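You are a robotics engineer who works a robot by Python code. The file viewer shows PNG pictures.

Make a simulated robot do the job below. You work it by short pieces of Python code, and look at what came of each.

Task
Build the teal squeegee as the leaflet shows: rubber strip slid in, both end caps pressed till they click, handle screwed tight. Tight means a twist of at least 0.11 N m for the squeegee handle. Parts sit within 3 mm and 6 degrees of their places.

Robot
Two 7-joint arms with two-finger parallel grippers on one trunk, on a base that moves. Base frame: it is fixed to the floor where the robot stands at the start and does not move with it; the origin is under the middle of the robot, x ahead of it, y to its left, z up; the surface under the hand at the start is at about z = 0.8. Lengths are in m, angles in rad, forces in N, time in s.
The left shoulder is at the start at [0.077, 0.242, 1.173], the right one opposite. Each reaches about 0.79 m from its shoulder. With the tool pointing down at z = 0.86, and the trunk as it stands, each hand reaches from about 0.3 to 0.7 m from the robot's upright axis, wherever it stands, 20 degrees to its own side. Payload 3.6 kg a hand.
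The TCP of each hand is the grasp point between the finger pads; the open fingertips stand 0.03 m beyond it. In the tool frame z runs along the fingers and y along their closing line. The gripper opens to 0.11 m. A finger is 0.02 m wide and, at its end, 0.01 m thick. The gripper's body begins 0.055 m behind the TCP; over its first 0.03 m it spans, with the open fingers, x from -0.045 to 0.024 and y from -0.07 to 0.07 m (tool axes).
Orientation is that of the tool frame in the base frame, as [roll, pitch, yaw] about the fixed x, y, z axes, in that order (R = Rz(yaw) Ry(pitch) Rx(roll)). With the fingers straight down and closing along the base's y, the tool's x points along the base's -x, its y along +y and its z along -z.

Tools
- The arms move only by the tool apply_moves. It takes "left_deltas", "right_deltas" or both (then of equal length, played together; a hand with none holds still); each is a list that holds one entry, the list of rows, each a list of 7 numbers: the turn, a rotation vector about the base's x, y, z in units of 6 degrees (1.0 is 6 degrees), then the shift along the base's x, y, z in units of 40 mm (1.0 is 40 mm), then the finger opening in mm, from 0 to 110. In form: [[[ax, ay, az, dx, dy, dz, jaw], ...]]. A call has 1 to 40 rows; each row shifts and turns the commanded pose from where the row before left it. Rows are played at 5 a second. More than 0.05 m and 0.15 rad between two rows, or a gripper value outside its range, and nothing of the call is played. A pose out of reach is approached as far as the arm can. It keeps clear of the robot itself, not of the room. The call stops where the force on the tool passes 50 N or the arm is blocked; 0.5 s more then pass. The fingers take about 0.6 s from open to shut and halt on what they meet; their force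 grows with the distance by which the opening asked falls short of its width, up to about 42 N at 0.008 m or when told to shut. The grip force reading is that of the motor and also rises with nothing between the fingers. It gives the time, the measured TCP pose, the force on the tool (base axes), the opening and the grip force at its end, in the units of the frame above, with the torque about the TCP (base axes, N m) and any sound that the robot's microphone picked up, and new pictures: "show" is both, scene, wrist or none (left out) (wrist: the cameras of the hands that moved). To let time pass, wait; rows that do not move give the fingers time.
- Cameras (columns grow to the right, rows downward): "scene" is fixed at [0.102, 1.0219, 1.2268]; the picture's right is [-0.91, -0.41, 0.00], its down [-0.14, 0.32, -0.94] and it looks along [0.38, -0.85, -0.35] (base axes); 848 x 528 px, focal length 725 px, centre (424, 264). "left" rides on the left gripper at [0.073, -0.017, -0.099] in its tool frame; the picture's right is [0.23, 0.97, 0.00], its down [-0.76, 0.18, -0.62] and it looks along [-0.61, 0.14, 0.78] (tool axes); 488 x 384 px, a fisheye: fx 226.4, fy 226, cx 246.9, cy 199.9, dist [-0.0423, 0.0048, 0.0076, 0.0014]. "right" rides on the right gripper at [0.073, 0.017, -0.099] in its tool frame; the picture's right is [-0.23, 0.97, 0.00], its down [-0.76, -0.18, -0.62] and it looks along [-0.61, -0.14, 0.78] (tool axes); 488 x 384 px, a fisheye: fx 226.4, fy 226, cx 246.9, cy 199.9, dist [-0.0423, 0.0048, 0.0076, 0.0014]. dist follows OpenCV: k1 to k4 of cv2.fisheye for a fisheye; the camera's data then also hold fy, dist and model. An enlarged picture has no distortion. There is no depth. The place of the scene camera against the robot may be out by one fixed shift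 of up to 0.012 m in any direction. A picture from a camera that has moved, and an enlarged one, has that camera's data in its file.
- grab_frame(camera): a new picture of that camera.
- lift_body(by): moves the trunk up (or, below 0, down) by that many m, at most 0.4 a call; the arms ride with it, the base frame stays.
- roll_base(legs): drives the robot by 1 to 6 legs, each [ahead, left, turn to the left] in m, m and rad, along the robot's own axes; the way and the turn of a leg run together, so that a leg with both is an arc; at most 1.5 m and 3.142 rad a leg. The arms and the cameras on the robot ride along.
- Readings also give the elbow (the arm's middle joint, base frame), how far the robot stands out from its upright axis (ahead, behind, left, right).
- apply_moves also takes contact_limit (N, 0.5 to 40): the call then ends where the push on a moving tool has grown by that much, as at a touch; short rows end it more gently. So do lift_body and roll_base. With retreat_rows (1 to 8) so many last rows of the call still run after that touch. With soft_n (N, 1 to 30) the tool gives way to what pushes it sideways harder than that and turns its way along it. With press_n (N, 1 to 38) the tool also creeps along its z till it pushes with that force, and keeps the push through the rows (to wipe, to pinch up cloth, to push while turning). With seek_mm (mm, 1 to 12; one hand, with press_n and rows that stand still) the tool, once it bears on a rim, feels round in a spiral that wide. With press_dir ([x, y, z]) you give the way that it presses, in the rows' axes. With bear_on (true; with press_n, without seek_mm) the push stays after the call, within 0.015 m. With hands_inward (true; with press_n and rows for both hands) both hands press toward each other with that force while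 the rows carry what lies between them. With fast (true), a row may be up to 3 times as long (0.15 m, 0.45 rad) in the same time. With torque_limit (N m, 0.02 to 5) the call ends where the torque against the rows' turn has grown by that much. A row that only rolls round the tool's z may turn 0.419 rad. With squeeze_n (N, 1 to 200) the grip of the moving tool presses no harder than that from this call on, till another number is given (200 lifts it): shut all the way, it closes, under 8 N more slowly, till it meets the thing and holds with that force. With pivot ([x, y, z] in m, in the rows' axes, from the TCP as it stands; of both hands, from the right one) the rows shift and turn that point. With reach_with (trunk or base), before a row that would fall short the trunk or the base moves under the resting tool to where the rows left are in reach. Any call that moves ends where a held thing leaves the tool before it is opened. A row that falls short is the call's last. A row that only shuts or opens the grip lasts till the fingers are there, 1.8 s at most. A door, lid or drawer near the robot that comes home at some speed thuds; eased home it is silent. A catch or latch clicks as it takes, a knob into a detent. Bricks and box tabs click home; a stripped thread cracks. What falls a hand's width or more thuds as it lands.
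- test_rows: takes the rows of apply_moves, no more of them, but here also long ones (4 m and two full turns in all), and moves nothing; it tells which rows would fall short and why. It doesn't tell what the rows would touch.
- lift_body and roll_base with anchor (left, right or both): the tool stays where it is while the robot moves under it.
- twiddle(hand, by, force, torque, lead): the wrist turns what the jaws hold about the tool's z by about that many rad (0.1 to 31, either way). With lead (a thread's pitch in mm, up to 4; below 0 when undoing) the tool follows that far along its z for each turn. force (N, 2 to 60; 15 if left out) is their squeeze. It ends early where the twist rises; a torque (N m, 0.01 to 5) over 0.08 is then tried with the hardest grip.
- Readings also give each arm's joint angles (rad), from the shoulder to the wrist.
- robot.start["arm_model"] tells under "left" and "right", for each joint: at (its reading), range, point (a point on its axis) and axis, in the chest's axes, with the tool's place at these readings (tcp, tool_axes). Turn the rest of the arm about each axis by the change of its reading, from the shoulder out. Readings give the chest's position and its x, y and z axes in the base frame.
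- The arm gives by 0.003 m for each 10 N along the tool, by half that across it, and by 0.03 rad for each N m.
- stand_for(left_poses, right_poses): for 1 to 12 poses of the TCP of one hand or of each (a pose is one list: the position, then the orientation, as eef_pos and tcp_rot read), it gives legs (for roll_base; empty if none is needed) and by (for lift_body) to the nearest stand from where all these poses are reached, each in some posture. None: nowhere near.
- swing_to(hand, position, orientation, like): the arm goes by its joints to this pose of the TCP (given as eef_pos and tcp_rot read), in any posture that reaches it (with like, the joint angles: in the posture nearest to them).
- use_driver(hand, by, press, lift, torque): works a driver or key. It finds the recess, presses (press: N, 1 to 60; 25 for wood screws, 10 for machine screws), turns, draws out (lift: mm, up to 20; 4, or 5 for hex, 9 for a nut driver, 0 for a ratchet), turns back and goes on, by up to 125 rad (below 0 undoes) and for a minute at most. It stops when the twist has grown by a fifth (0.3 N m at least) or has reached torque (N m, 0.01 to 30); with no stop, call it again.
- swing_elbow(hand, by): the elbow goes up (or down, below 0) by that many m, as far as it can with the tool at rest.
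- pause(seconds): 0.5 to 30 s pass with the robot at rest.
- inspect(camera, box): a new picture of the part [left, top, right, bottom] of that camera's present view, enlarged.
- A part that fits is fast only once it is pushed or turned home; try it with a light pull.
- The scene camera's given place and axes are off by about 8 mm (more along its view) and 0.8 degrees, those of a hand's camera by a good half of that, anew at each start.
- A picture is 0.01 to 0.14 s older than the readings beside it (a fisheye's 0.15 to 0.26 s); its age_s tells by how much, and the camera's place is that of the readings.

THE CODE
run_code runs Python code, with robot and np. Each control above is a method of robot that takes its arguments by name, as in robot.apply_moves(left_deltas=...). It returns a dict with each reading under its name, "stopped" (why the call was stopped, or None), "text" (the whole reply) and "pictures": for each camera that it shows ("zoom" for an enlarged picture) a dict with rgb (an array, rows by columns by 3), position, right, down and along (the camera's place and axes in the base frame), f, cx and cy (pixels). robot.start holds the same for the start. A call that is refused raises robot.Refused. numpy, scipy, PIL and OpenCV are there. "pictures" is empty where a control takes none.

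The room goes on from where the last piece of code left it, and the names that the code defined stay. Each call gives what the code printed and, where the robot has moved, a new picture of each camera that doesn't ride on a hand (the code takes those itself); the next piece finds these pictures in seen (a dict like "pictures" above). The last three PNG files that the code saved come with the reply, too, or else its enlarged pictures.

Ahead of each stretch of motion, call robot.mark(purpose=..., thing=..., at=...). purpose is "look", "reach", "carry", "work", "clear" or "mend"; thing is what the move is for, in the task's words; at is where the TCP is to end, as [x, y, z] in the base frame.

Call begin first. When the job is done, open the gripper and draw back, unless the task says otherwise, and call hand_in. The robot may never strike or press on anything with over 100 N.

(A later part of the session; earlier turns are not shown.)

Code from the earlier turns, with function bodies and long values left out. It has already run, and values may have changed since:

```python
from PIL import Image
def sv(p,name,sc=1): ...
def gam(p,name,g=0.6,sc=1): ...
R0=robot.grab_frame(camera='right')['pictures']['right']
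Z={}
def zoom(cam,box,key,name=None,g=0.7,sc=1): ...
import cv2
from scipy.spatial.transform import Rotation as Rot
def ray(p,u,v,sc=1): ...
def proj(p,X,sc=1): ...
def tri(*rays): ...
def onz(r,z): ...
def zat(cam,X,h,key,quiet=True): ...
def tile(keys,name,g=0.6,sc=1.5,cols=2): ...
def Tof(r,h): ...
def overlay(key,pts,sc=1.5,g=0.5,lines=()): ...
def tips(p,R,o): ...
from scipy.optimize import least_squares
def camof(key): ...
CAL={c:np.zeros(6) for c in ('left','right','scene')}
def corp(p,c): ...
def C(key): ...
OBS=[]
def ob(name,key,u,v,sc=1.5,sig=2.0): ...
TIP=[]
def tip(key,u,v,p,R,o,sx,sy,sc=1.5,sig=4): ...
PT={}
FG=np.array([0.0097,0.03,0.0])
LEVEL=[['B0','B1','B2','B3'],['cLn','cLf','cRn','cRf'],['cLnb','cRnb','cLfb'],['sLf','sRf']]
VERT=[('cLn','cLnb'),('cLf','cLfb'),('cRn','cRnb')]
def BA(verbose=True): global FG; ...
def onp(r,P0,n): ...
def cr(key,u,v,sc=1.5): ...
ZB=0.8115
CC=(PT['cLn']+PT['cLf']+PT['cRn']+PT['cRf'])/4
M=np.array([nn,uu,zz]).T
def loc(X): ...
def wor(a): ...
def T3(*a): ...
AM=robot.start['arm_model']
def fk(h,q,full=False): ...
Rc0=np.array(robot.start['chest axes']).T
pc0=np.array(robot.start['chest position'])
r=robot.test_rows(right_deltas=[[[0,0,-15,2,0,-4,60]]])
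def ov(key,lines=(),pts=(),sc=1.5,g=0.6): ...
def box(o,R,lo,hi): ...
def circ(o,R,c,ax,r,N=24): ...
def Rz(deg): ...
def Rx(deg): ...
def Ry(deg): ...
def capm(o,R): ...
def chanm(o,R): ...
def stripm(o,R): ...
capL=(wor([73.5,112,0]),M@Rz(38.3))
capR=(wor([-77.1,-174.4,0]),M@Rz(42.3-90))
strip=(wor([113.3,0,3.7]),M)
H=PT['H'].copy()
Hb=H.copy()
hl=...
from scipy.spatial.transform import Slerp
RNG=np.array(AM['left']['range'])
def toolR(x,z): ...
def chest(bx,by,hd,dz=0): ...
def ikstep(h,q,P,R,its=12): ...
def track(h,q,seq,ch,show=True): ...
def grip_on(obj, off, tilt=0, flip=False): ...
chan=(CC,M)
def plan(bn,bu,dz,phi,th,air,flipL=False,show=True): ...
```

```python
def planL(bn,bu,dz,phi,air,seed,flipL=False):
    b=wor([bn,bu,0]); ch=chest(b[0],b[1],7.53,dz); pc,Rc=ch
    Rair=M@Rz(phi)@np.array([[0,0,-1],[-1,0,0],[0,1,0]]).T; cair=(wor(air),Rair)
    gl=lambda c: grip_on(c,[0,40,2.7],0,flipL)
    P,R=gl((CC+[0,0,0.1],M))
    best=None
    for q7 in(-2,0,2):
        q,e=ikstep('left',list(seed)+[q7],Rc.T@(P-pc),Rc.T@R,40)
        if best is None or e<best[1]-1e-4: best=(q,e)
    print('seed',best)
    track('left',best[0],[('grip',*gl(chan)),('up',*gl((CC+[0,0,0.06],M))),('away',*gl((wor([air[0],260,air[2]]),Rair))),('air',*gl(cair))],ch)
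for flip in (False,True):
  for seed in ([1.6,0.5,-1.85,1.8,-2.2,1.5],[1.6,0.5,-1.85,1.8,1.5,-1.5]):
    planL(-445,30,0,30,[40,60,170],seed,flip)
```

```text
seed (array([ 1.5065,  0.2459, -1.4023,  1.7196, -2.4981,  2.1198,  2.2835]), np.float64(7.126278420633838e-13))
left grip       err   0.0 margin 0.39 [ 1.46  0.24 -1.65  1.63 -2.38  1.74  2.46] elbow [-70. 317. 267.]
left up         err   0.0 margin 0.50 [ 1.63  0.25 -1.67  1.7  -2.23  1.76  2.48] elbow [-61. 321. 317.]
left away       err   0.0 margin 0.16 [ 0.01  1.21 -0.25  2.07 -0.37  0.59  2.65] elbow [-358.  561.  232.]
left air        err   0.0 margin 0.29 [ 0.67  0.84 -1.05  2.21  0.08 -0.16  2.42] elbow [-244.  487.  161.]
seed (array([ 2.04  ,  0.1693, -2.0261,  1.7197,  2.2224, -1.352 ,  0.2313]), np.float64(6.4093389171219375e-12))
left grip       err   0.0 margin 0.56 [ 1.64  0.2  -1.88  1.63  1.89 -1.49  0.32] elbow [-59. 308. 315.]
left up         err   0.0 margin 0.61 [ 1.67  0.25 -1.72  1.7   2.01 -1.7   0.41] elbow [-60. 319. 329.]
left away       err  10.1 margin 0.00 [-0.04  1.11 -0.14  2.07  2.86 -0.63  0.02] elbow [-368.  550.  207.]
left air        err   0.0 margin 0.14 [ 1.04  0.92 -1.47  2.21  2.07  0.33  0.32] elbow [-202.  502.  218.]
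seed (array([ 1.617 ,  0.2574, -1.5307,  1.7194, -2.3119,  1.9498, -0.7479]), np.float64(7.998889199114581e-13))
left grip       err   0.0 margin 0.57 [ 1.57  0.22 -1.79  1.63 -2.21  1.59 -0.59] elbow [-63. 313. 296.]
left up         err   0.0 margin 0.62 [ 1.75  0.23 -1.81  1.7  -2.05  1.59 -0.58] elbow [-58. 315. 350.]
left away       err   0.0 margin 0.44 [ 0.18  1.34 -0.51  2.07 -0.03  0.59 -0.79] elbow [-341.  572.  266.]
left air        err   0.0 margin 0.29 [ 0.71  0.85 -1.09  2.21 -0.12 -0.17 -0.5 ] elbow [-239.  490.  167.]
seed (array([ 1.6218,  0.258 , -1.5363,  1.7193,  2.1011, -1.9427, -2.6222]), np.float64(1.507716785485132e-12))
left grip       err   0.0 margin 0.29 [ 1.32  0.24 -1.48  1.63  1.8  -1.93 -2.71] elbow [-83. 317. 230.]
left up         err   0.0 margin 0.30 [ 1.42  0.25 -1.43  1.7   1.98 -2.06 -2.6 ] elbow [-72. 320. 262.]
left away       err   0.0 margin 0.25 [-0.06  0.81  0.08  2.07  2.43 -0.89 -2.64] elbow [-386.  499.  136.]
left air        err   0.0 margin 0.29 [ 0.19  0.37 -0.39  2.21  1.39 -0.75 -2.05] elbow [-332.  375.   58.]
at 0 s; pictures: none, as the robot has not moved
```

```python
def planR(bn,bu,dz,phi,th,air):
    b=wor([bn,bu,0]); ch=chest(b[0],b[1],7.53,dz)
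    Rair=M@Rz(phi)@np.array([[0,0,-1],[-1,0,0],[0,1,0]]).T; cair=(wor(air),Rair)
    capend=(cair[0]+Rair@[0,0.11,0],Rair@Rx(180))
    hR=M@toolR([0,1,0],[0,0,-1])
    track('right',AM['right']['at'],[('strip',*grip_on(strip,[11.5,12,-7])),('ins0',*grip_on((wor([5.6,-222,0]),M),[11.5,12,-7])),('push0',*grip_on((wor([5.6,-270,0]),M),[0,0,-7])),
      ('capR',*grip_on(capR,[0,-12,-7])),('capRin',*grip_on((wor([0,-110,0]),M),[0,-12,-7])),('capL',*grip_on(capL,[0,-12,-7],th)),('capLin',*grip_on(capend,[0,-12,-7],th)),
      ('handle',H+[0,0,-0.015],hR),('screw',cair[0]+[0,0,0.043+0.12],hR)],ch)
planR(-445,40,0,0,0,[70,40,160])
planL(-445,40,0,0,[70,40,160],[1.6,0.5,-1.85,1.8,-2.2,1.5])
b=wor([-445,40,0]); print(b); ch=chest(b[0],b[1],7.53,0); pc,Rc=ch
Ppre=wor([-10,230,190]); Rpre=M@toolR([0,1,0],[0,0,-1])
q1,e=ikstep('left',[1.7,0.6,-1.8,1.9,-2.2,1.7,2.3],Rc.T@(Ppre-pc),Rc.T@Rpre,10); print(q1,e)
q0=np.array(AM['left']['at'])
for s in np.linspace(0,1,11):
    p,R,pts,_=fk('left',q0+(q1-q0)*s,True); print(round(s,1),np.round(loc(pc+Rc@p)),np.round(M.T@Rc@R[:,2],2),np.round(loc(pc+Rc@pts[3])))
a=(255*(R0['rgb']/255.)**0.6).astype(np.uint8); 
zoom('right',[130,0,330,110],'r_base','a.png',0.5,2)
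zoom('left',[80,0,280,110],'l_base','b.png',0.5,2)
gl_=[(wor([n_,-700,-822]),wor([n_,300,-822])) for n_ in(-105,-145,-195)]
Image.fromarray(np.hstack([ov('r_base',gl_,g=.5),ov('l_base',gl_,g=.5)])).save('a.png')
```

```text
right strip      err   0.0 margin 0.45 [ 1.56  0.08 -1.77  1.   -2.05  1.55 -1.08] elbow [ -60. -197.  294.]
right ins0       err   0.0 margin 0.57 [ 1.63  0.87 -1.89  1.84 -2.16  1.43 -0.96] elbow [-148. -422.  320.]
right push0      err   0.0 margin 0.65 [ 1.59  1.04 -1.85  1.87 -2.17  1.44 -1.11] elbow [-189. -456.  319.]
right capR       err   0.0 margin 0.28 [ 1.44  0.98 -1.76  2.24 -2.45  1.6   0.11] elbow [-181. -445.  289.]
right capRin     err   0.0 margin 0.31 [ 1.61  0.66 -1.88  1.88 -2.21  1.47 -0.73] elbow [-108. -372.  312.]
right capL       err   0.0 margin 0.26 [ 1.59 -0.14 -1.87  0.95 -1.96  1.5  -1.57] elbow [ -68. -130.  300.]
right capLin     err   0.0 margin 0.33 [ 0.7   0.77 -0.97  2.01 -1.    0.68 -0.02] elbow [-230. -401.  154.]
right handle     err   0.0 margin 0.61 [ 1.73  0.56 -1.75  1.28 -2.03  1.68 -1.37] elbow [ -89. -344.  346.]
right screw      err   0.0 margin 0.50 [ 2.16  0.1  -1.69  1.22 -1.82  2.02 -1.14] elbow [ -82. -204.  478.]
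seed (array([ 1.5108,  0.2153, -1.4075,  1.6934, -2.4961,  2.1151,  2.2917]), np.float64(6.907099833248566e-13))
left grip       err   0.0 margin 0.40 [ 1.46  0.21 -1.66  1.61 -2.37  1.73  2.47] elbow [-69. 318. 267.]
left up         err   0.0 margin 0.51 [ 1.63  0.22 -1.67  1.67 -2.23  1.76  2.49] elbow [-59. 321. 317.]
left away       err   0.0 margin 0.51 [ 0.84  1.05 -0.91  1.46 -0.76  1.51  2.5 ] elbow [-245.  542.  227.]
left air        err   0.0 margin 0.26 [ 1.09  0.74 -1.3   1.69 -0.53  0.78  2.74] elbow [-164.  472.  208.]
[-0.0444  0.3365  0.8225]
[ 1.9151  0.8182 -1.6987  2.0447 -2.0357  1.8409  2.2046] 7.142925202423321e-13
0.0 [-134.  534.  250.] [ 0.  0. -1.] [-57. 285. 314.]
0.1 [-193.  540.  338.] [-0.23  0.17 -0.96] [-57. 309. 331.]
0.2 [-250.  507.  420.] [-0.45  0.24 -0.86] [-59. 330. 348.]
0.3 [-292.  440.  483.] [-0.63  0.2  -0.75] [-63. 350. 362.]
0.4 [-309.  350.  516.] [-0.74  0.06 -0.67] [-68. 369. 374.]
0.5 [-296.  256.  515.] [-0.75 -0.12 -0.65] [-75. 388. 383.]
0.6 [-253.  178.  481.] [-0.66 -0.27 -0.7 ] [-84. 407. 390.]
0.7 [-190.  132.  421.] [-0.5  -0.35 -0.79] [-94. 426. 393.]
0.8 [-119.  127.  345.] [-0.31 -0.32 -0.89] [-106.  447.  395.]
0.9 [-55. 162. 265.] [-0.14 -0.19 -0.97] [-120.  468.  394.]
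1.0 [-10. 230. 190.] [ 0. -0. -1.] [-137.  490.  391.]
r_base 1.47 times; it has an f, cx and cy of its own (488, 488, 3) {'position': array([0.2486, 0.0809, 1.1739]), 'right': array([0.1273, 0.9919, 0.0013]), 'down': array([ 0.777 , -0.1006,  0.6214]), 'along': array([ 0.6164, -0.0781, -0.7835]), 'f': 333.0, 'cx': 295.2, 'cy': 567.5, 'age_s': 0.225}
l_base 0.91 times; it has an f, cx and cy of its own (488, 488, 3) {'position': array([0.2395, 0.4692, 1.1689]), 'right': array([-0.3249,  0.9457,  0.0004]), 'down': array([0.7401, 0.2541, 0.6226]), 'along': array([ 0.5888,  0.2026, -0.7825]), 'f': 206.8, 'cx': 443.4, 'cy': 443.4, 'age_s': 0.176}
at 0 s; pictures: b.png, a.png
```

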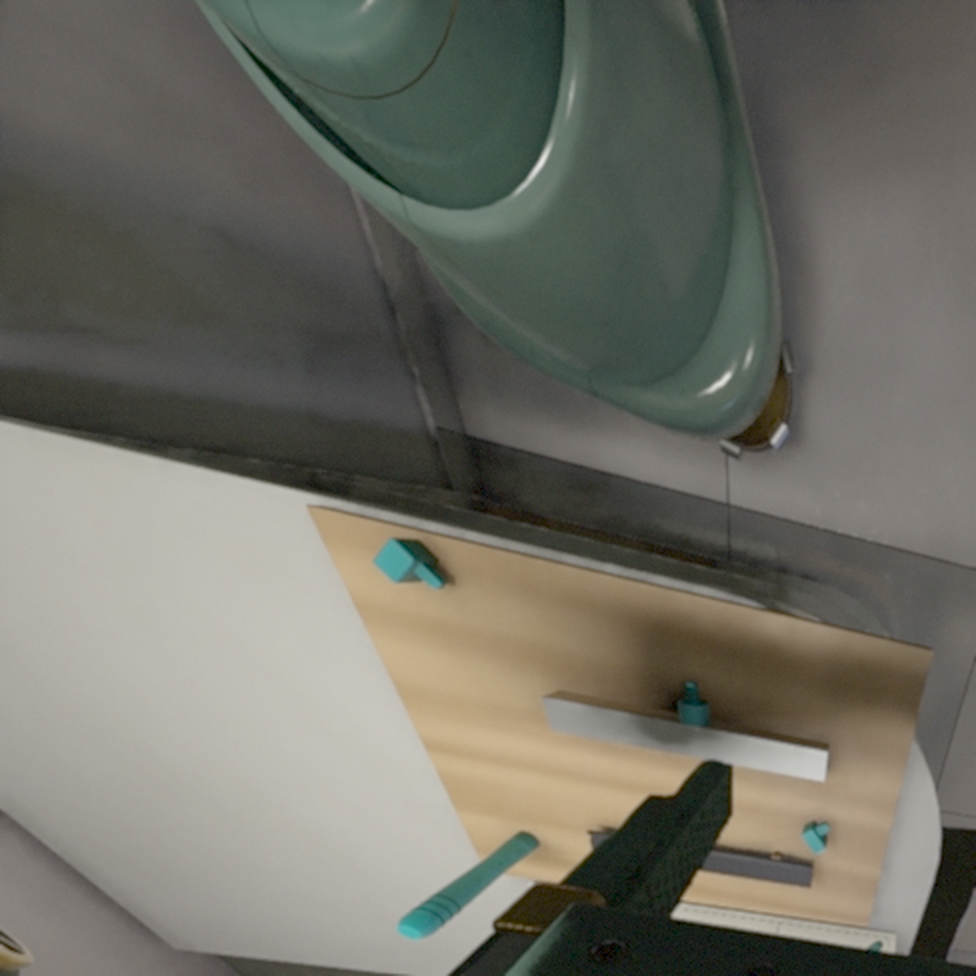

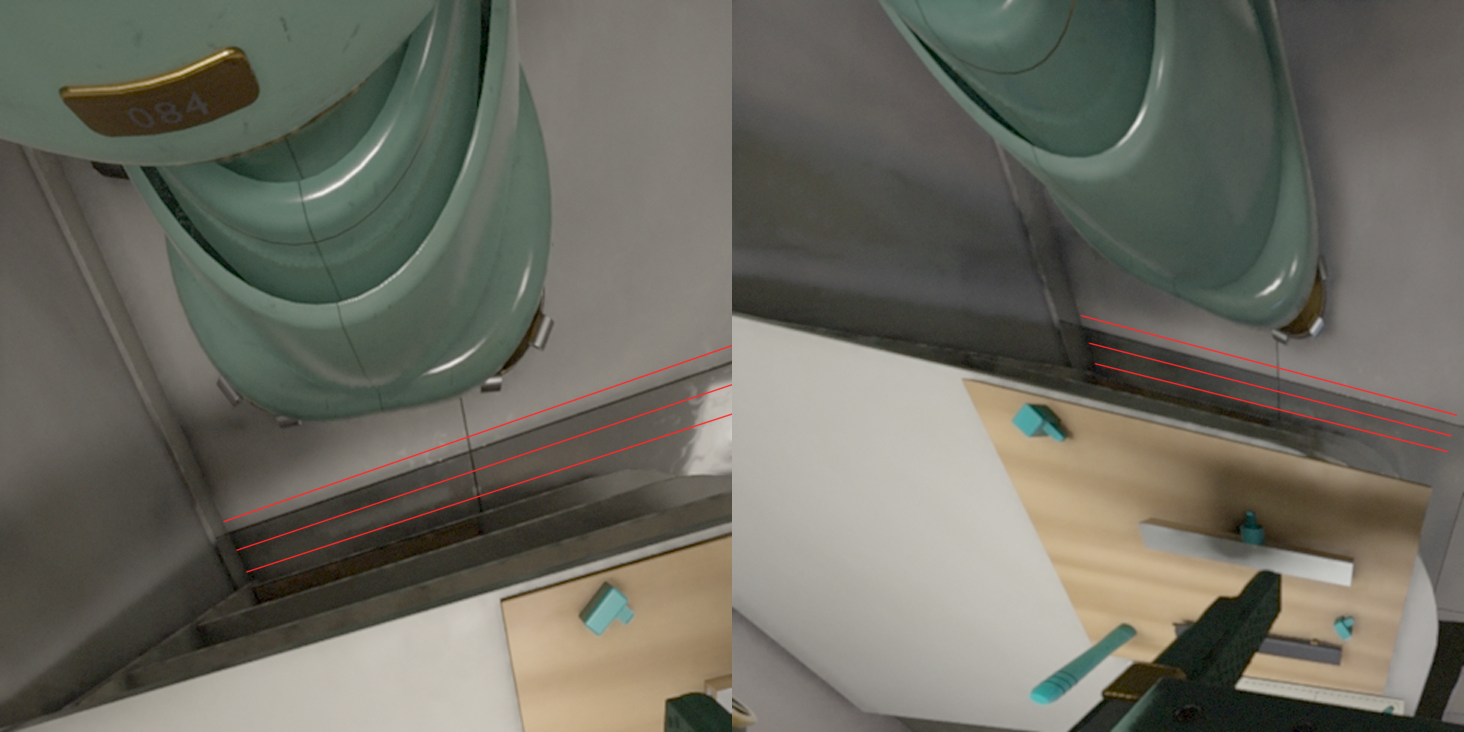

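```python
ST={}
def upd(r,show=True):
    ST.update({k:v for k,v in r.items() if k!='pictures'})
    if show: print(r['text'])
    return r
upd(robot.start,False)
robot.mark(purpose='reach',thing='rubber strip',at=[0.267,0.449,1.076])
r=upd(robot.roll_base(legs=[[-0.022,0.340,0.1314]]))
```

```text
clock: 3.0
left_eef_pos: [0.2002, 0.8742, 1.0711]
left_tcp_rot: [-3.14, 0.0, -2.913]
left_ft_force: [0.2, 0.4, 0.3]
left_torque: [0.01, 0.02, -0.01]
left_opening: 0.1102
left_grasp_force: 0.1
left_joint angles: [1.569, -0.073, 1.134, 2.075, 0.344, 2.716, 0.098]
left_elbow: [0.3089, 0.6349, 1.1347]
right_eef_pos: [0.2668, 0.4545, 1.0758]
right_tcp_rot: [3.141, -0.002, -2.914]
right_ft_force: [-0.1, -0.7, -0.4]
right_torque: [-0.01, 0.01, 0.01]
right_opening: 0.11
right_grasp_force: 0.0
right_joint angles: [2.009, 0.005, -1.504, 1.847, -1.888, 1.894, -2.0]
right_elbow: [0.3541, 0.179, 1.2622]
trunk travel left (down, up): [-0.289, 0.474]
robot x, y, heading: [-0.0471, 0.3459, 0.13]
stands out: [0.453, 0.308, 0.565, 0.295]
chest position: [0.0112, 0.3521, 1.1749]
chest axes: [[0.9793, 0.1263, -0.1582], [-0.128, 0.9918, -0.0005], [0.1569, 0.0208, 0.9874]]
at 3 s; pictures: scene
```

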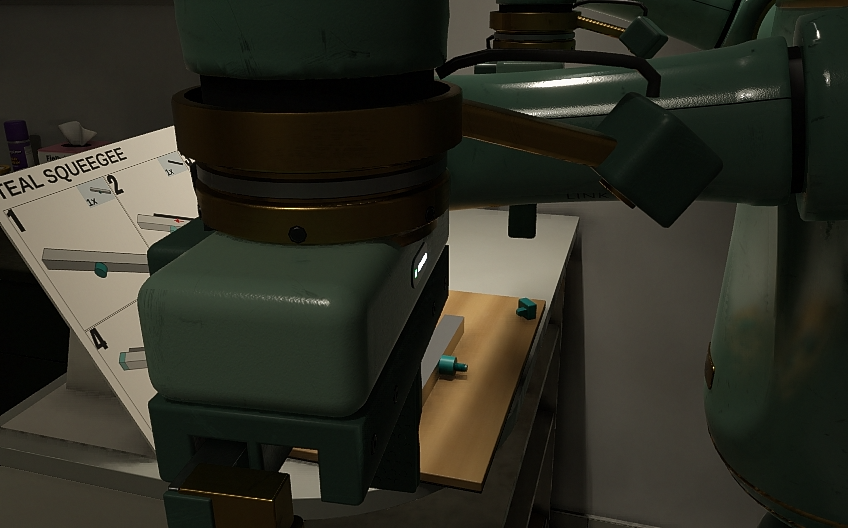

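```python
zat('right',PT['cLn']+[0.01,0,0],18,'r1_chL');zat('right',PT['cRn']+[0.01,0,0],18,'r1_chR');zat('right',[0.49,0.475,0.827],24,'r1_capL');zat('right',capR[0],16,'r1_capR')
allm=chanm(CC,M)+capm(*capL)+capm(*capR)+stripm(*strip)
Image.fromarray(np.hstack([ov(k,[],[PT[n] for n in PT]) for k in('r1_chL','r1_chR')])).save('a.png')
Image.fromarray(np.hstack([ov(k,allm) for k in('r1_capL','r1_capR')])).save('b.png')
def pose(h): return Tof(ST,h)
def rowto(p0,R0,p1,R1,j):
    return list(Rot.from_matrix(R1@R0.T).as_rotvec()/np.radians(6))+list((p1-p0)/0.04)+[j]
p,R=pose('left')
print(robot.test_rows(left_deltas=[[rowto(p,R,Ppre,Rpre,50)]])['text'])
```

```text
left hand would fall short: row 1 (row 1: joint 2, 3 at its end (1 is at the shoulder); short by 0.144 m and 0.698 rad; another posture of the arm reaches the last pose; with reach_with the robot looks for a place from which the rows are in reach)
at 3 s; pictures: scene, a.png, b.png
```

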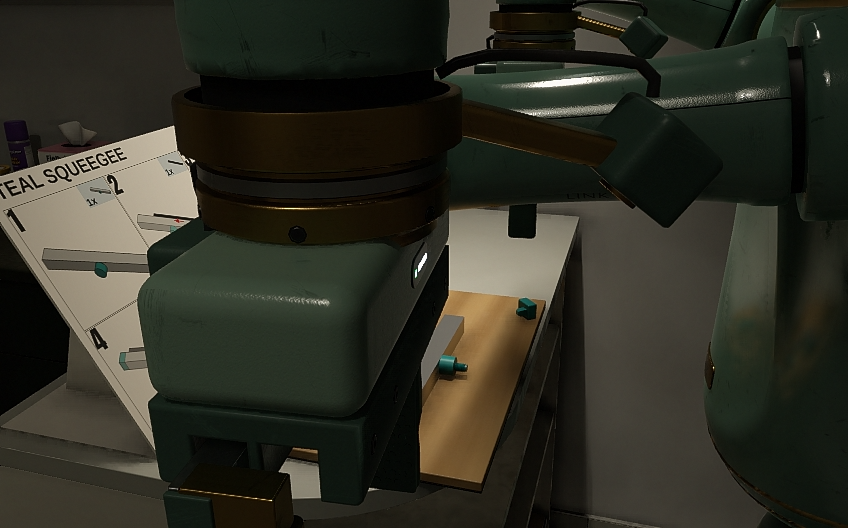

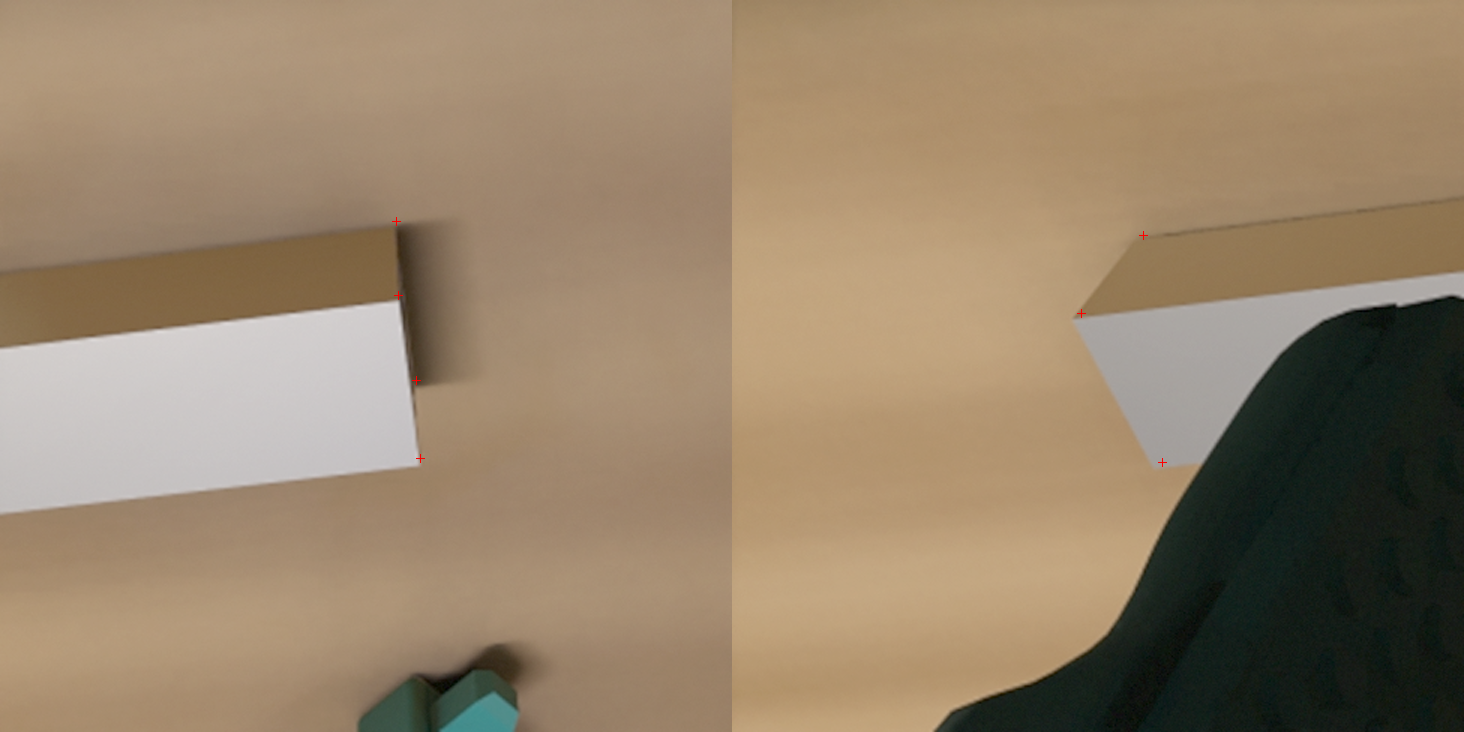

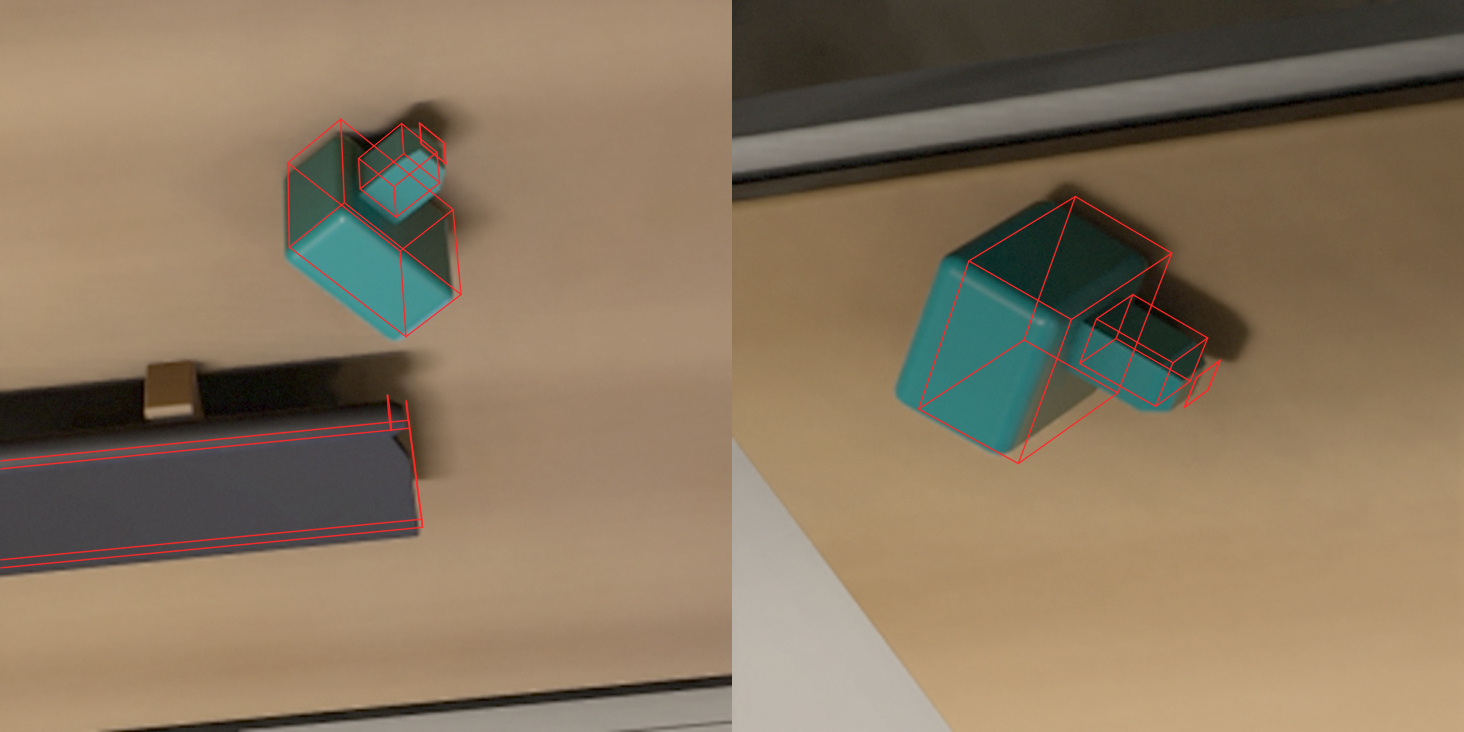

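```python
ob('cLn','r1_chL',398,301);ob('cLf','r1_chL',419,465);ob('cLnb','r1_chL',396,225)
ob('cRn','r1_chR',1073-732,319);ob('cRf','r1_chR',1154-732,470);ob('cRnb','r1_chR',1138-732,238,sig=3)
ob('sLf','r1_capL',420,535)
ob('kR','r1_capR',1164-732,367,sig=4);ob('kR','s_cap2',556,459,sig=3);ob('kR','r_capR',1138-732,391,sig=3);ob('kR','l_capR',1243-732,463,sig=3)
import re
VN={}
def grp(key):
    if key[0]=='s': return None
    m=re.match(r'([lr])(\d+)_',key); return m.group(1)+m.group(2) if m else key[0]+'0'
def C(key): return corp(Z[key],CAL[camof(key)]+VN.get(grp(key),0))
def BA(verbose=True,sp=0.0003,sr=0.001):
    global FG
    names=sorted({o[0] for o in OBS})
    for n in names:
        if n not in PT:
            rs=[ray(Z[o[1]],o[2],o[3],o[4]) for o in OBS if o[0]==n]
            PT[n]=tri(*rs)[0] if len(rs)>1 else onz(rs[0],0.82)
    cams=['left','right','scene']; gs=sorted({grp(o[1]) for o in OBS}-{None}); n0=21+3*len(names)
    x0=np.concatenate([CAL[c] for c in cams]+[FG]+[PT[n] for n in names]+[VN.get(g,np.zeros(6)) for g in gs])
    keys={o[1] for o in OBS}; tk={t[0] for t in TIP}
    def f(x):
        cal={c:x[6*i:6*i+6] for i,c in enumerate(cams)}; fg=x[18:21]
        vn={g:x[n0+6*i:n0+6*i+6] for i,g in enumerate(gs)}
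        P={n:x[21+3*i:24+3*i] for i,n in enumerate(names)}
        Q={k:corp(Z[k],cal[camof(k)]+vn.get(grp(k),0)) for k in keys}; Q2={k:corp(Z[k],cal[camof(k)]) for k in tk}
        r=[]
        for n,k,u,v,sc,sg in OBS: r+=list((proj(Q[k],P[n],sc)-[u,v])/sg)
        for k,u,v,sc,sg,p,R,o,sx,sy in TIP: r+=list((proj(Q2[k],p+R@[sx*fg[0],sy*(o/2+fg[2]),fg[1]],sc)-[u,v])/sg)
        for c in cams:
            s=(0.008,0.012) if c=='scene' else (np.array([0.004,0.004,0.008]),0.007)
            r+=list(cal[c][:3]/s[0])+list(cal[c][3:]/s[1])
        for g in gs: r+=list(vn[g][:3]/sp)+list(vn[g][3:]/sr)
        r+=list((fg-[0.0097,0.03,0])/[0.0005,0.001,0.0007])
        for g in LEVEL:
            zs=np.array([P[n][2] for n in g]); r+=list((zs-zs.mean())/(0.0003 if g[0]=='B0' else 0.0001))
        for a,b in VERT: r+=list((P[a]-P[b])[:2]/0.0001)
        return np.array(r)
    s=least_squares(f,x0,x_scale=0.001,loss='soft_l1',f_scale=2,max_nfev=25)
    x=s.x
    cov=np.linalg.inv(s.jac.T@s.jac); sd=np.sqrt(np.diag(cov))
    for i,c in enumerate(cams): CAL[c]=x[6*i:6*i+6]; print(c,CAL[c],sd[6*i:6*i+6])
    for i,g in enumerate(gs): VN[g]=x[n0+6*i:n0+6*i+6]; print(g,VN[g])
    FG=x[18:21]; print('FG',FG,sd[18:21],'cost',s.cost)
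    r=f(x)
    for i,n in enumerate(names):
        PT[n]=x[21+3*i:24+3*i]
        if verbose: print(n,np.round(loc(PT[n]),2),np.round(sd[21+3*i:24+3*i]*1000,1),[(o[1],np.round(r[2*j:2*j+2]*o[5]).tolist()) for j,o in enumerate(OBS) if o[0]==n and np.abs(r[2*j:2*j+2]).max()>1])
    if verbose: print([(t[0],np.round(r[2*(len(OBS)+j):2*(len(OBS)+j)+2]*t[4],1).tolist()) for j,t in enumerate(TIP)])
BA()
```

```text
left [-0.0004  0.0035 -0.0022  0.0061 -0.0016 -0.0002] [0.0004 0.0007 0.001  0.0025 0.002  0.0013]
right [-0.0024 -0.0003  0.0118 -0.0002 -0.0032  0.0004] [0.0002 0.0007 0.0009 0.0021 0.0012 0.0011]
scene [-0.0051  0.0035 -0.003  -0.0041 -0.0045  0.0054] [0.0008 0.0011 0.0016 0.0011 0.0012 0.0017]
l0 [ 0.0001  0.     -0.0002  0.0001  0.0002  0.0002]
r0 [ 0.      0.0002 -0.     -0.0006 -0.0002  0.0002]
r1 [-0.0001 -0.0001  0.0002  0.0005  0.     -0.    ]
FG [0.0096 0.03   0.0006] [0.0001 0.001  0.0002] cost 16.504794394933086
B0 [ -99.45 -239.1   -11.22] [0.7 1.  1.2] []
B1 [-99.35 179.34 -11.32] [0.7 0.6 1.2] []
B2 [198.62 179.45 -11.26] [1.  0.7 1.2] []
B3 [ 198.8  -238.94  -11.26] [1.2 0.9 1.3] []
H [ 144.8  -179.54  123.91] [0.9 1.  1.2] []
P1 [212.52 208.26 -11.84] [0.9 0.7 1.3] []
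P2 [ 212.68 -193.12  -11.65] [0.9 0.5 1.3] []
P3 [217.22 198.58  -5.18] [0.9 0.7 1.3] [('r_B2', [-0.0, -2.0])]
cLf [ 12.92 110.12  11.14] [0.6 0.4 1.1] []
cLfb [ 12.91 110.13 -10.84] [0.6 0.4 1.1] []
cLn [-12.95 110.1   11.12] [0.5 0.4 1.1] [('r_chL', [2.0, 0.0])]
cLnb [-12.96 110.14 -10.78] [0.5 0.4 1.1] [('r_chL', [-2.0, 1.0])]
cRf [  13.01 -109.91   11.14] [0.6 0.5 1.1] []
cRn [ -12.97 -109.79   11.15] [0.5 0.4 1.1] []
cRnb [ -12.96 -109.77  -10.82] [0.5 0.4 1.1] []
kR [ -76.18 -161.19    4.33] [0.5 0.4 1.1] [('l_capR', [3.0, 0.0])]
sLf [139.33 108.88   4.94] [0.7 0.5 1.2] []
sLk [121.69 108.71   4.88] [0.8 0.6 1.3] []
sRf [ 139.43 -108.51    4.97] [0.7 0.5 1.2] []
sRk [ 121.86 -109.12    4.98] [0.9 0.7 1.3] []
[('left_tip-1', [0.7, 0.0]), ('left_tip-1', [0.8, 1.4]), ('left_tip1', [-2.2, -0.7]), ('left_tip1', [-0.8, -1.0]), ('right_tip-1', [-0.7, 0.5]), ('right_tip-1', [-0.5, 1.3]), ('right_tip1', [0.4, -1.2]), ('right_tip1', [1.3, -1.0]), ('s_tips', [0.3, 1.4]), ('s_tips', [-0.5, 1.0]), ('s_tipsR', [-0.7, -5.0])]
at 3 s; pictures: none, as the robot has not moved
```

```python
def path(h,wps,vmax=0.036,wmax=0.125,n=None,jaw=None,blend=0.04,start=None):
    """wps: list of (P,R[,jaw]); rounded corners, eased speed"""
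    p0,R0_=start if start is not None else pose(h); j0=JAW[h]
    Ps=[p0];Rs=[R0_];Js=[j0]
    for w in wps:
        Ps.append(np.array(w[0],float));Rs.append(w[1]);Js.append(w[2] if len(w)>2 else Js[-1])
    seg=[max(np.linalg.norm(Ps[i+1]-Ps[i]),Rot.from_matrix(Rs[i+1]@Rs[i].T).magnitude()*vmax/wmax,1e-5) for i in range(len(wps))]
    S=np.r_[0,np.cumsum(seg)]; L=S[-1]
    sl=Slerp(S,Rot.from_matrix(np.array(Rs))); PA=np.array(Ps)
    def at(s):
        b=min(blend,s,L-s); ss=np.clip(s+np.linspace(-b,b,15),0,L)
        P=np.array([np.interp(ss,S,PA[:,k]).mean() for k in range(3)])
        return P,sl(ss).mean().as_matrix(),float(np.interp(s,S,Js))
    if n is None: n=int(np.ceil(L/vmax))+2
    w=np.ones(n)
    if n>=5: w[0]=w[-1]=0.35; w[1]=w[-2]=0.72
    elif n>=3: w[0]=w[-1]=0.55
    ss=np.clip(np.cumsum(w)/w.sum()*L,0,L)
    rows=[];pp,Rp=p0,R0_
    for s in ss:
        P,R,j=at(s); rows.append([float(t) for t in rowto(pp,Rp,P,R,j)]); pp,Rp=P,R
    return rows
JAW={'left':110,'right':110}
def brief(r,hs=('left','right')):
    print('t',r['clock'],'stopped:',r['stopped'])
    for h in hs:
        if h+'_eef_pos' not in r: continue
        p,R=Tof(r,h)
        print(h,'tip',np.round(loc(p+R[:,2]*0.03),2),'F',np.round(M.T@r[h+'_ft_force'],1),'T',np.round(M.T@r[h+'_torque'],2),'open',r[h+'_opening'],'grip',r[h+'_grasp_force'],'q',np.round(r[h+'_joint angles'],2))
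    known=('clock','left_','right_','trunk','robot x','stands','chest')
    for l in r['text'].split('\n'):
        if not l.startswith(known) or 'mean' in l: print('  |',l)
def play(left=None,right=None,**kw):
    a={}
    if left is not None: a['left_deltas']=[left]; 
    if right is not None: a['right_deltas']=[right]; 
    r=robot.apply_moves(**a,**kw); upd(r,False)
    if left is not None: JAW['left']=left[-1][6]
    if right is not None: JAW['right']=right[-1][6]
    brief(r); return r
def err(h,P,R):
    p,Rm=pose(h); print(h,'err mm',np.round(M.T@(p-P)*1000,2),'deg',np.round(np.degrees(M.T@Rot.from_matrix(Rm@R.T).as_rotvec()),2))
CC=wor([0,0.15,0.15]); ZB=CC[2]-0.011
strip=(wor([113.2,0,3.75]),M)
Pg,Rg=grip_on(strip,[11.55,12,-8])
Ph=Pg+[0,0,0.035]
rows=path('right',[(Pg+[-0.005,0,0.08],Rg,50),(Ph,Rg,50)])
print(len(rows),robot.test_rows(right_deltas=[rows])['text'])
robot.mark(purpose='reach',thing='rubber strip',at=Pg.tolist())
r=play(right=rows); err('right',Ph,Rg)
```

```text
17 every row is in reach
t 7.2 stopped: None
left tip [-130.85  538.53  219.65] F [-0.3 -0.1 -0.4] T [-0.    0.05  0.03] open 0.1102 grip 0.0 q [ 1.57 -0.07  1.13  2.08  0.34  2.72  0.1 ]
right tip [124.57  10.57  29.35] F [0.3 0.1 0.1] T [ 0.    0.02 -0.01] open 0.0497 grip 0.1 q [ 1.58  0.13 -1.66  1.09 -2.16  1.68 -1.11]
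  | right joints allow a turn about the tool's z of: [4.363, -1.92]
right err mm [-0.1  -1.46 -1.4 ] deg [0.06 0.15 0.39]
at 7 s; pictures: scene
```

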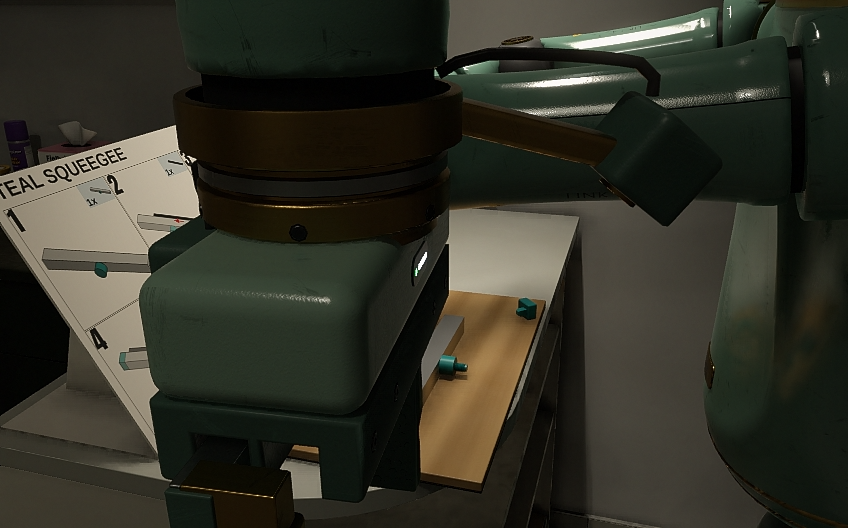

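```python
Z['r2_full']=robot.grab_frame(camera='right')['pictures']['right']; gam(Z['r2_full'],'c.png',0.7,2)
zat('right',PT['cLn']+[0.01,0,0],30,'r2_chL');zat('right',wor([125,105,4]),34,'r2_st');zat('right',capL[0],34,'r2_capL')
p,R=pose('right'); zat('right',p+R[:,2]*0.03,50,'r2_tips'); pr2=(p,R,ST['right_opening'])
Image.fromarray(np.hstack([ov(k,[],[PT[n] for n in PT]) for k in('r2_chL','r2_st')])).save('a.png')
Image.fromarray(np.hstack([ov('r2_capL',capm(*capL)),ov('r2_tips',stripm(*strip),tips(p,R,ST['right_opening']))])).save('b.png')
```

```text
at 7 s; pictures: c.png, a.png, b.png
```

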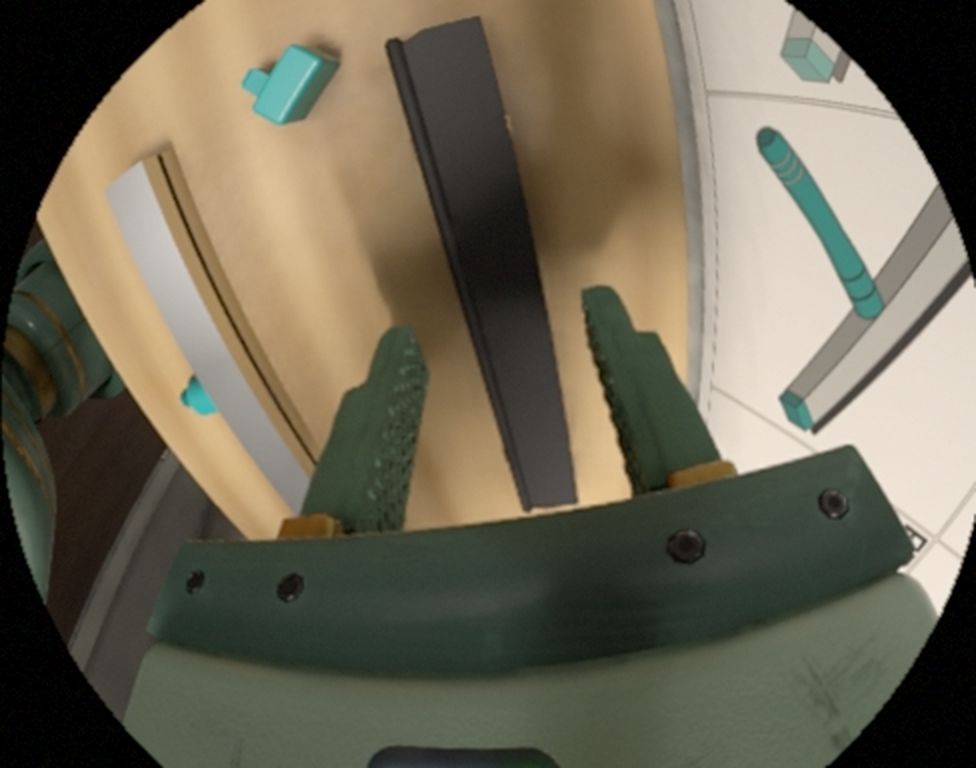

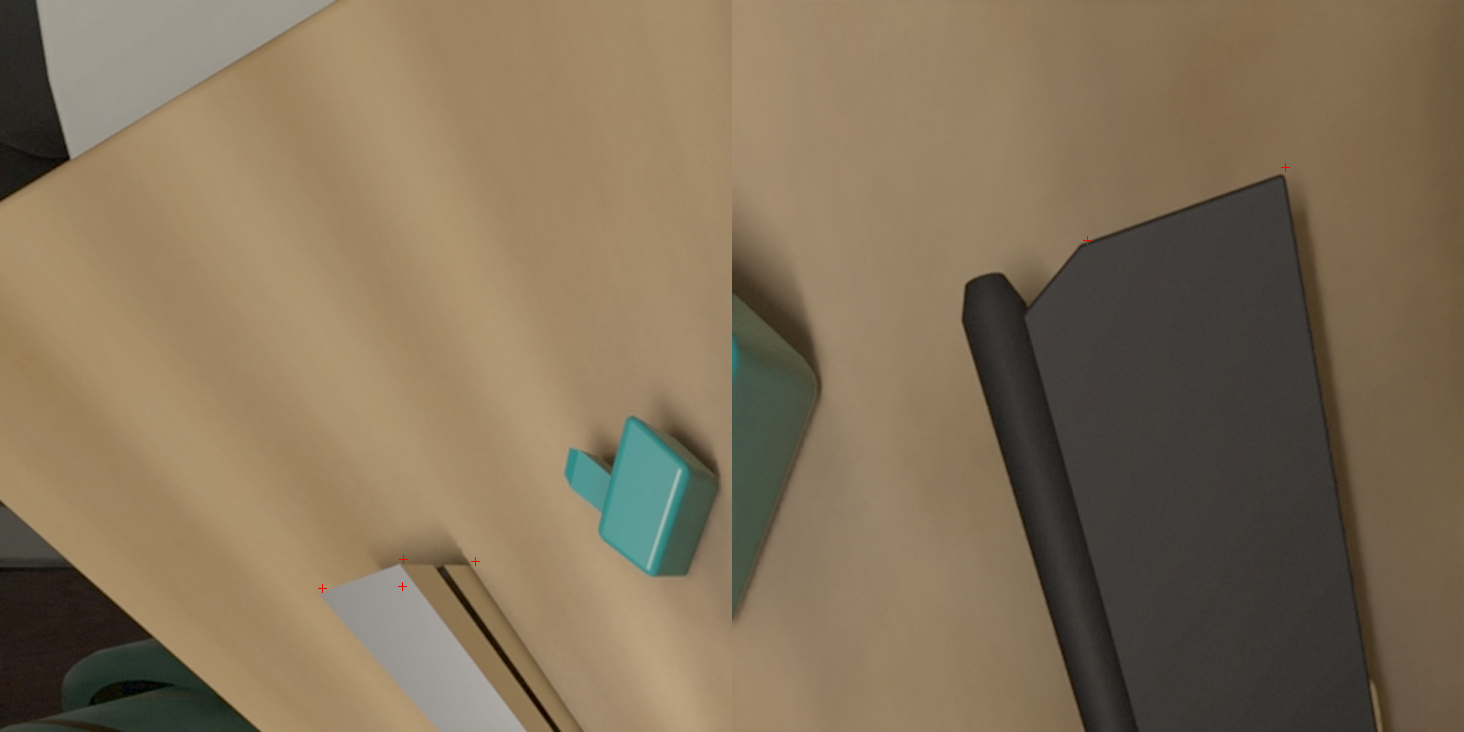

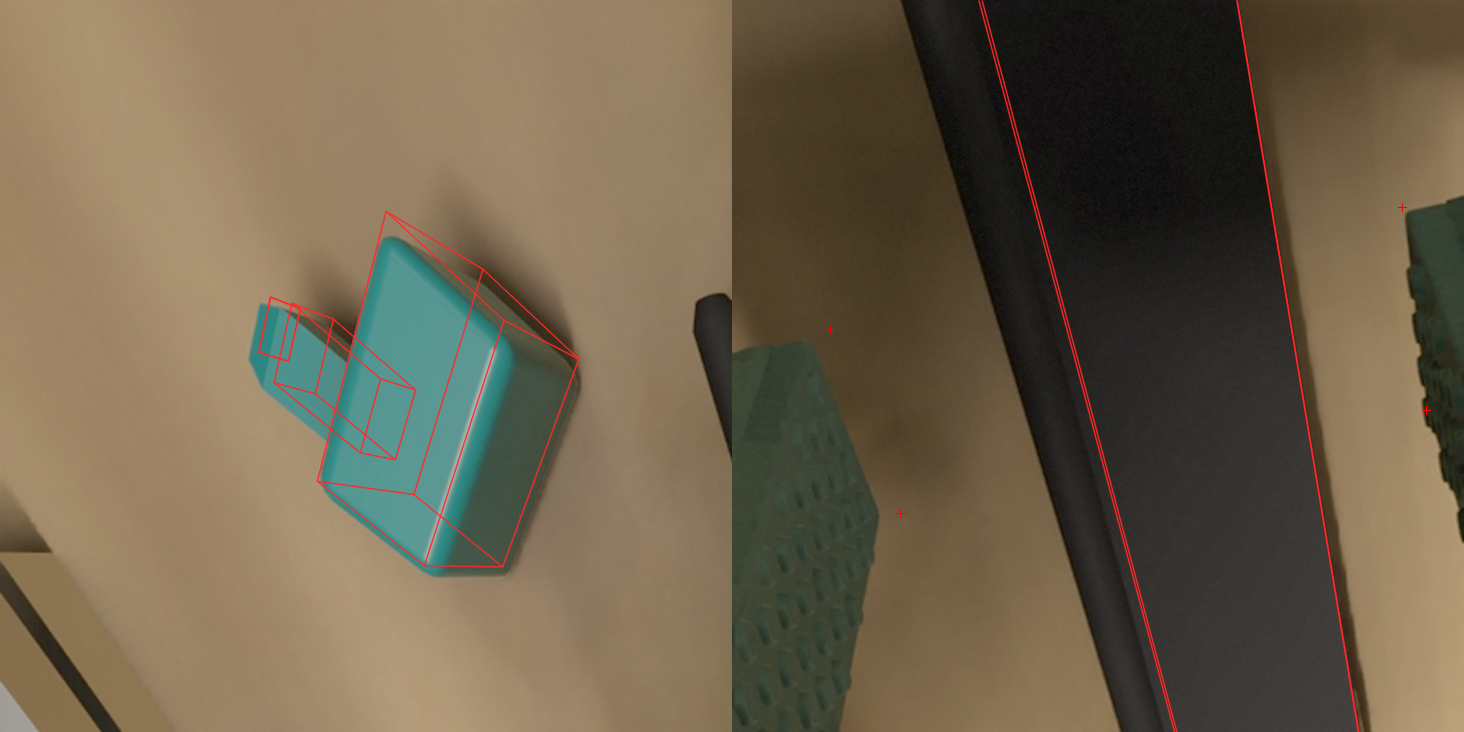

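```python
ob('cLn','r2_chL',322,593);ob('cLf','r2_chL',400,564);ob('cLfb','r2_chL',472,565,sig=3)
ob('sLf','r2_st',1284-732,175);ob('sLk','r2_st',1082-732,245,sig=3)
tip('r2_tips',809-732,339,*pr2,1,-1,sig=3);tip('r2_tips',880-732,517,*pr2,-1,-1,sig=4);tip('r2_tips',1405-732,211,*pr2,1,1,sig=3)
zat('right',wor([125,-105,4]),22,'r2_stR'); zat('right',PT['P3']*0+wor([-29,0,5]),22,'r2_boss')
Image.fromarray(np.hstack([ov('r2_stR',[],[PT[n] for n in PT]),ov('r2_boss',chanm(CC,M))])).save('a.png')
BA()
```

```text
left [-0.0004  0.0033 -0.0027  0.005  -0.0016  0.    ] [0.0004 0.0007 0.0009 0.0021 0.0019 0.0013]
right [-0.0021 -0.0006  0.0115 -0.0018 -0.0038  0.0012] [0.0002 0.0007 0.0009 0.0017 0.0011 0.001 ]
scene [-0.005   0.0034 -0.0027 -0.0037 -0.0045  0.0065] [0.0008 0.0012 0.0012 0.0011 0.001  0.0015]
l0 [ 0.0001  0.0001 -0.      0.      0.0001  0.0002]
r0 [-0.      0.0001 -0.0001 -0.0003  0.0001  0.    ]
r1 [-0.0001 -0.0001  0.0003  0.0004 -0.0001 -0.0003]
r2 [-0.0001 -0.0003  0.      0.0003 -0.0001  0.0004]
FG [0.0097 0.03   0.0008] [0.0001 0.001  0.0002] cost 30.29818867757686
B0 [ -99.44 -238.92  -10.85] [0.6 0.9 1.2] [('r0', [0.0, 2.0])]
B1 [-99.16 179.14 -10.99] [0.5 0.6 1.2] []
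B2 [198.72 179.1  -10.85] [0.7 0.6 1.2] []
B3 [ 198.75 -239.07  -10.87] [0.9 0.8 1.2] []
H [ 144.67 -179.8   124.24] [0.7 0.9 1.2] []
P1 [212.6  207.89 -11.33] [0.5 0.5 1.2] []
P2 [ 212.57 -193.23  -11.12] [0.6 0.4 1.3] []
P3 [217.28 198.22  -4.67] [0.6 0.6 1.3] [('r_B2', [-0.0, -2.0])]
cLf [ 13.   109.91  11.45] [0.3 0.3 1.1] [('r2_chL', [2.0, -2.0])]
cLfb [ 13.   109.92 -10.52] [0.3 0.3 1.1] []
cLn [-12.83 109.87  11.4 ] [0.3 0.3 1.1] [('r_chL', [2.0, 0.0])]
cLnb [-12.84 109.92 -10.48] [0.3 0.3 1.1] []
cRf [  13.03 -110.06   11.43] [0.4 0.4 1.1] []
cRn [ -12.96 -109.85   11.44] [0.3 0.3 1.1] []
cRnb [ -12.95 -109.84  -10.51] [0.3 0.3 1.1] []
kR [ -76.16 -161.17    4.58] [0.4 0.4 1.1] [('l_capR', [3.0, 1.0])]
sLf [139.48 108.57   5.35] [0.4 0.4 1.2] []
sLk [121.7  108.57   5.35] [0.4 0.4 1.2] []
sRf [ 139.38 -108.64    5.39] [0.4 0.4 1.2] []
sRk [ 121.81 -109.25    5.41] [0.7 0.6 1.3] []
[('left_tip-1', [-0.1, 0.0]), ('left_tip-1', [0.2, 1.5]), ('left_tip1', [-1.0, -0.8]), ('left_tip1', [0.2, -1.2]), ('right_tip-1', [-6.9, 4.0]), ('right_tip-1', [-5.6, 4.6]), ('right_tip1', [-1.7, 0.0]), ('right_tip1', [-0.5, 0.6]), ('s_tips', [-0.3, 3.0]), ('s_tips', [-0.4, 2.5]), ('s_tipsR', [-1.9, -3.8]), ('r2_tips', [10.8, -2.4]), ('r2_tips', [8.7, -3.9]), ('r2_tips', [3.4, -0.6])]
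at 7 s; pictures: a.png
```

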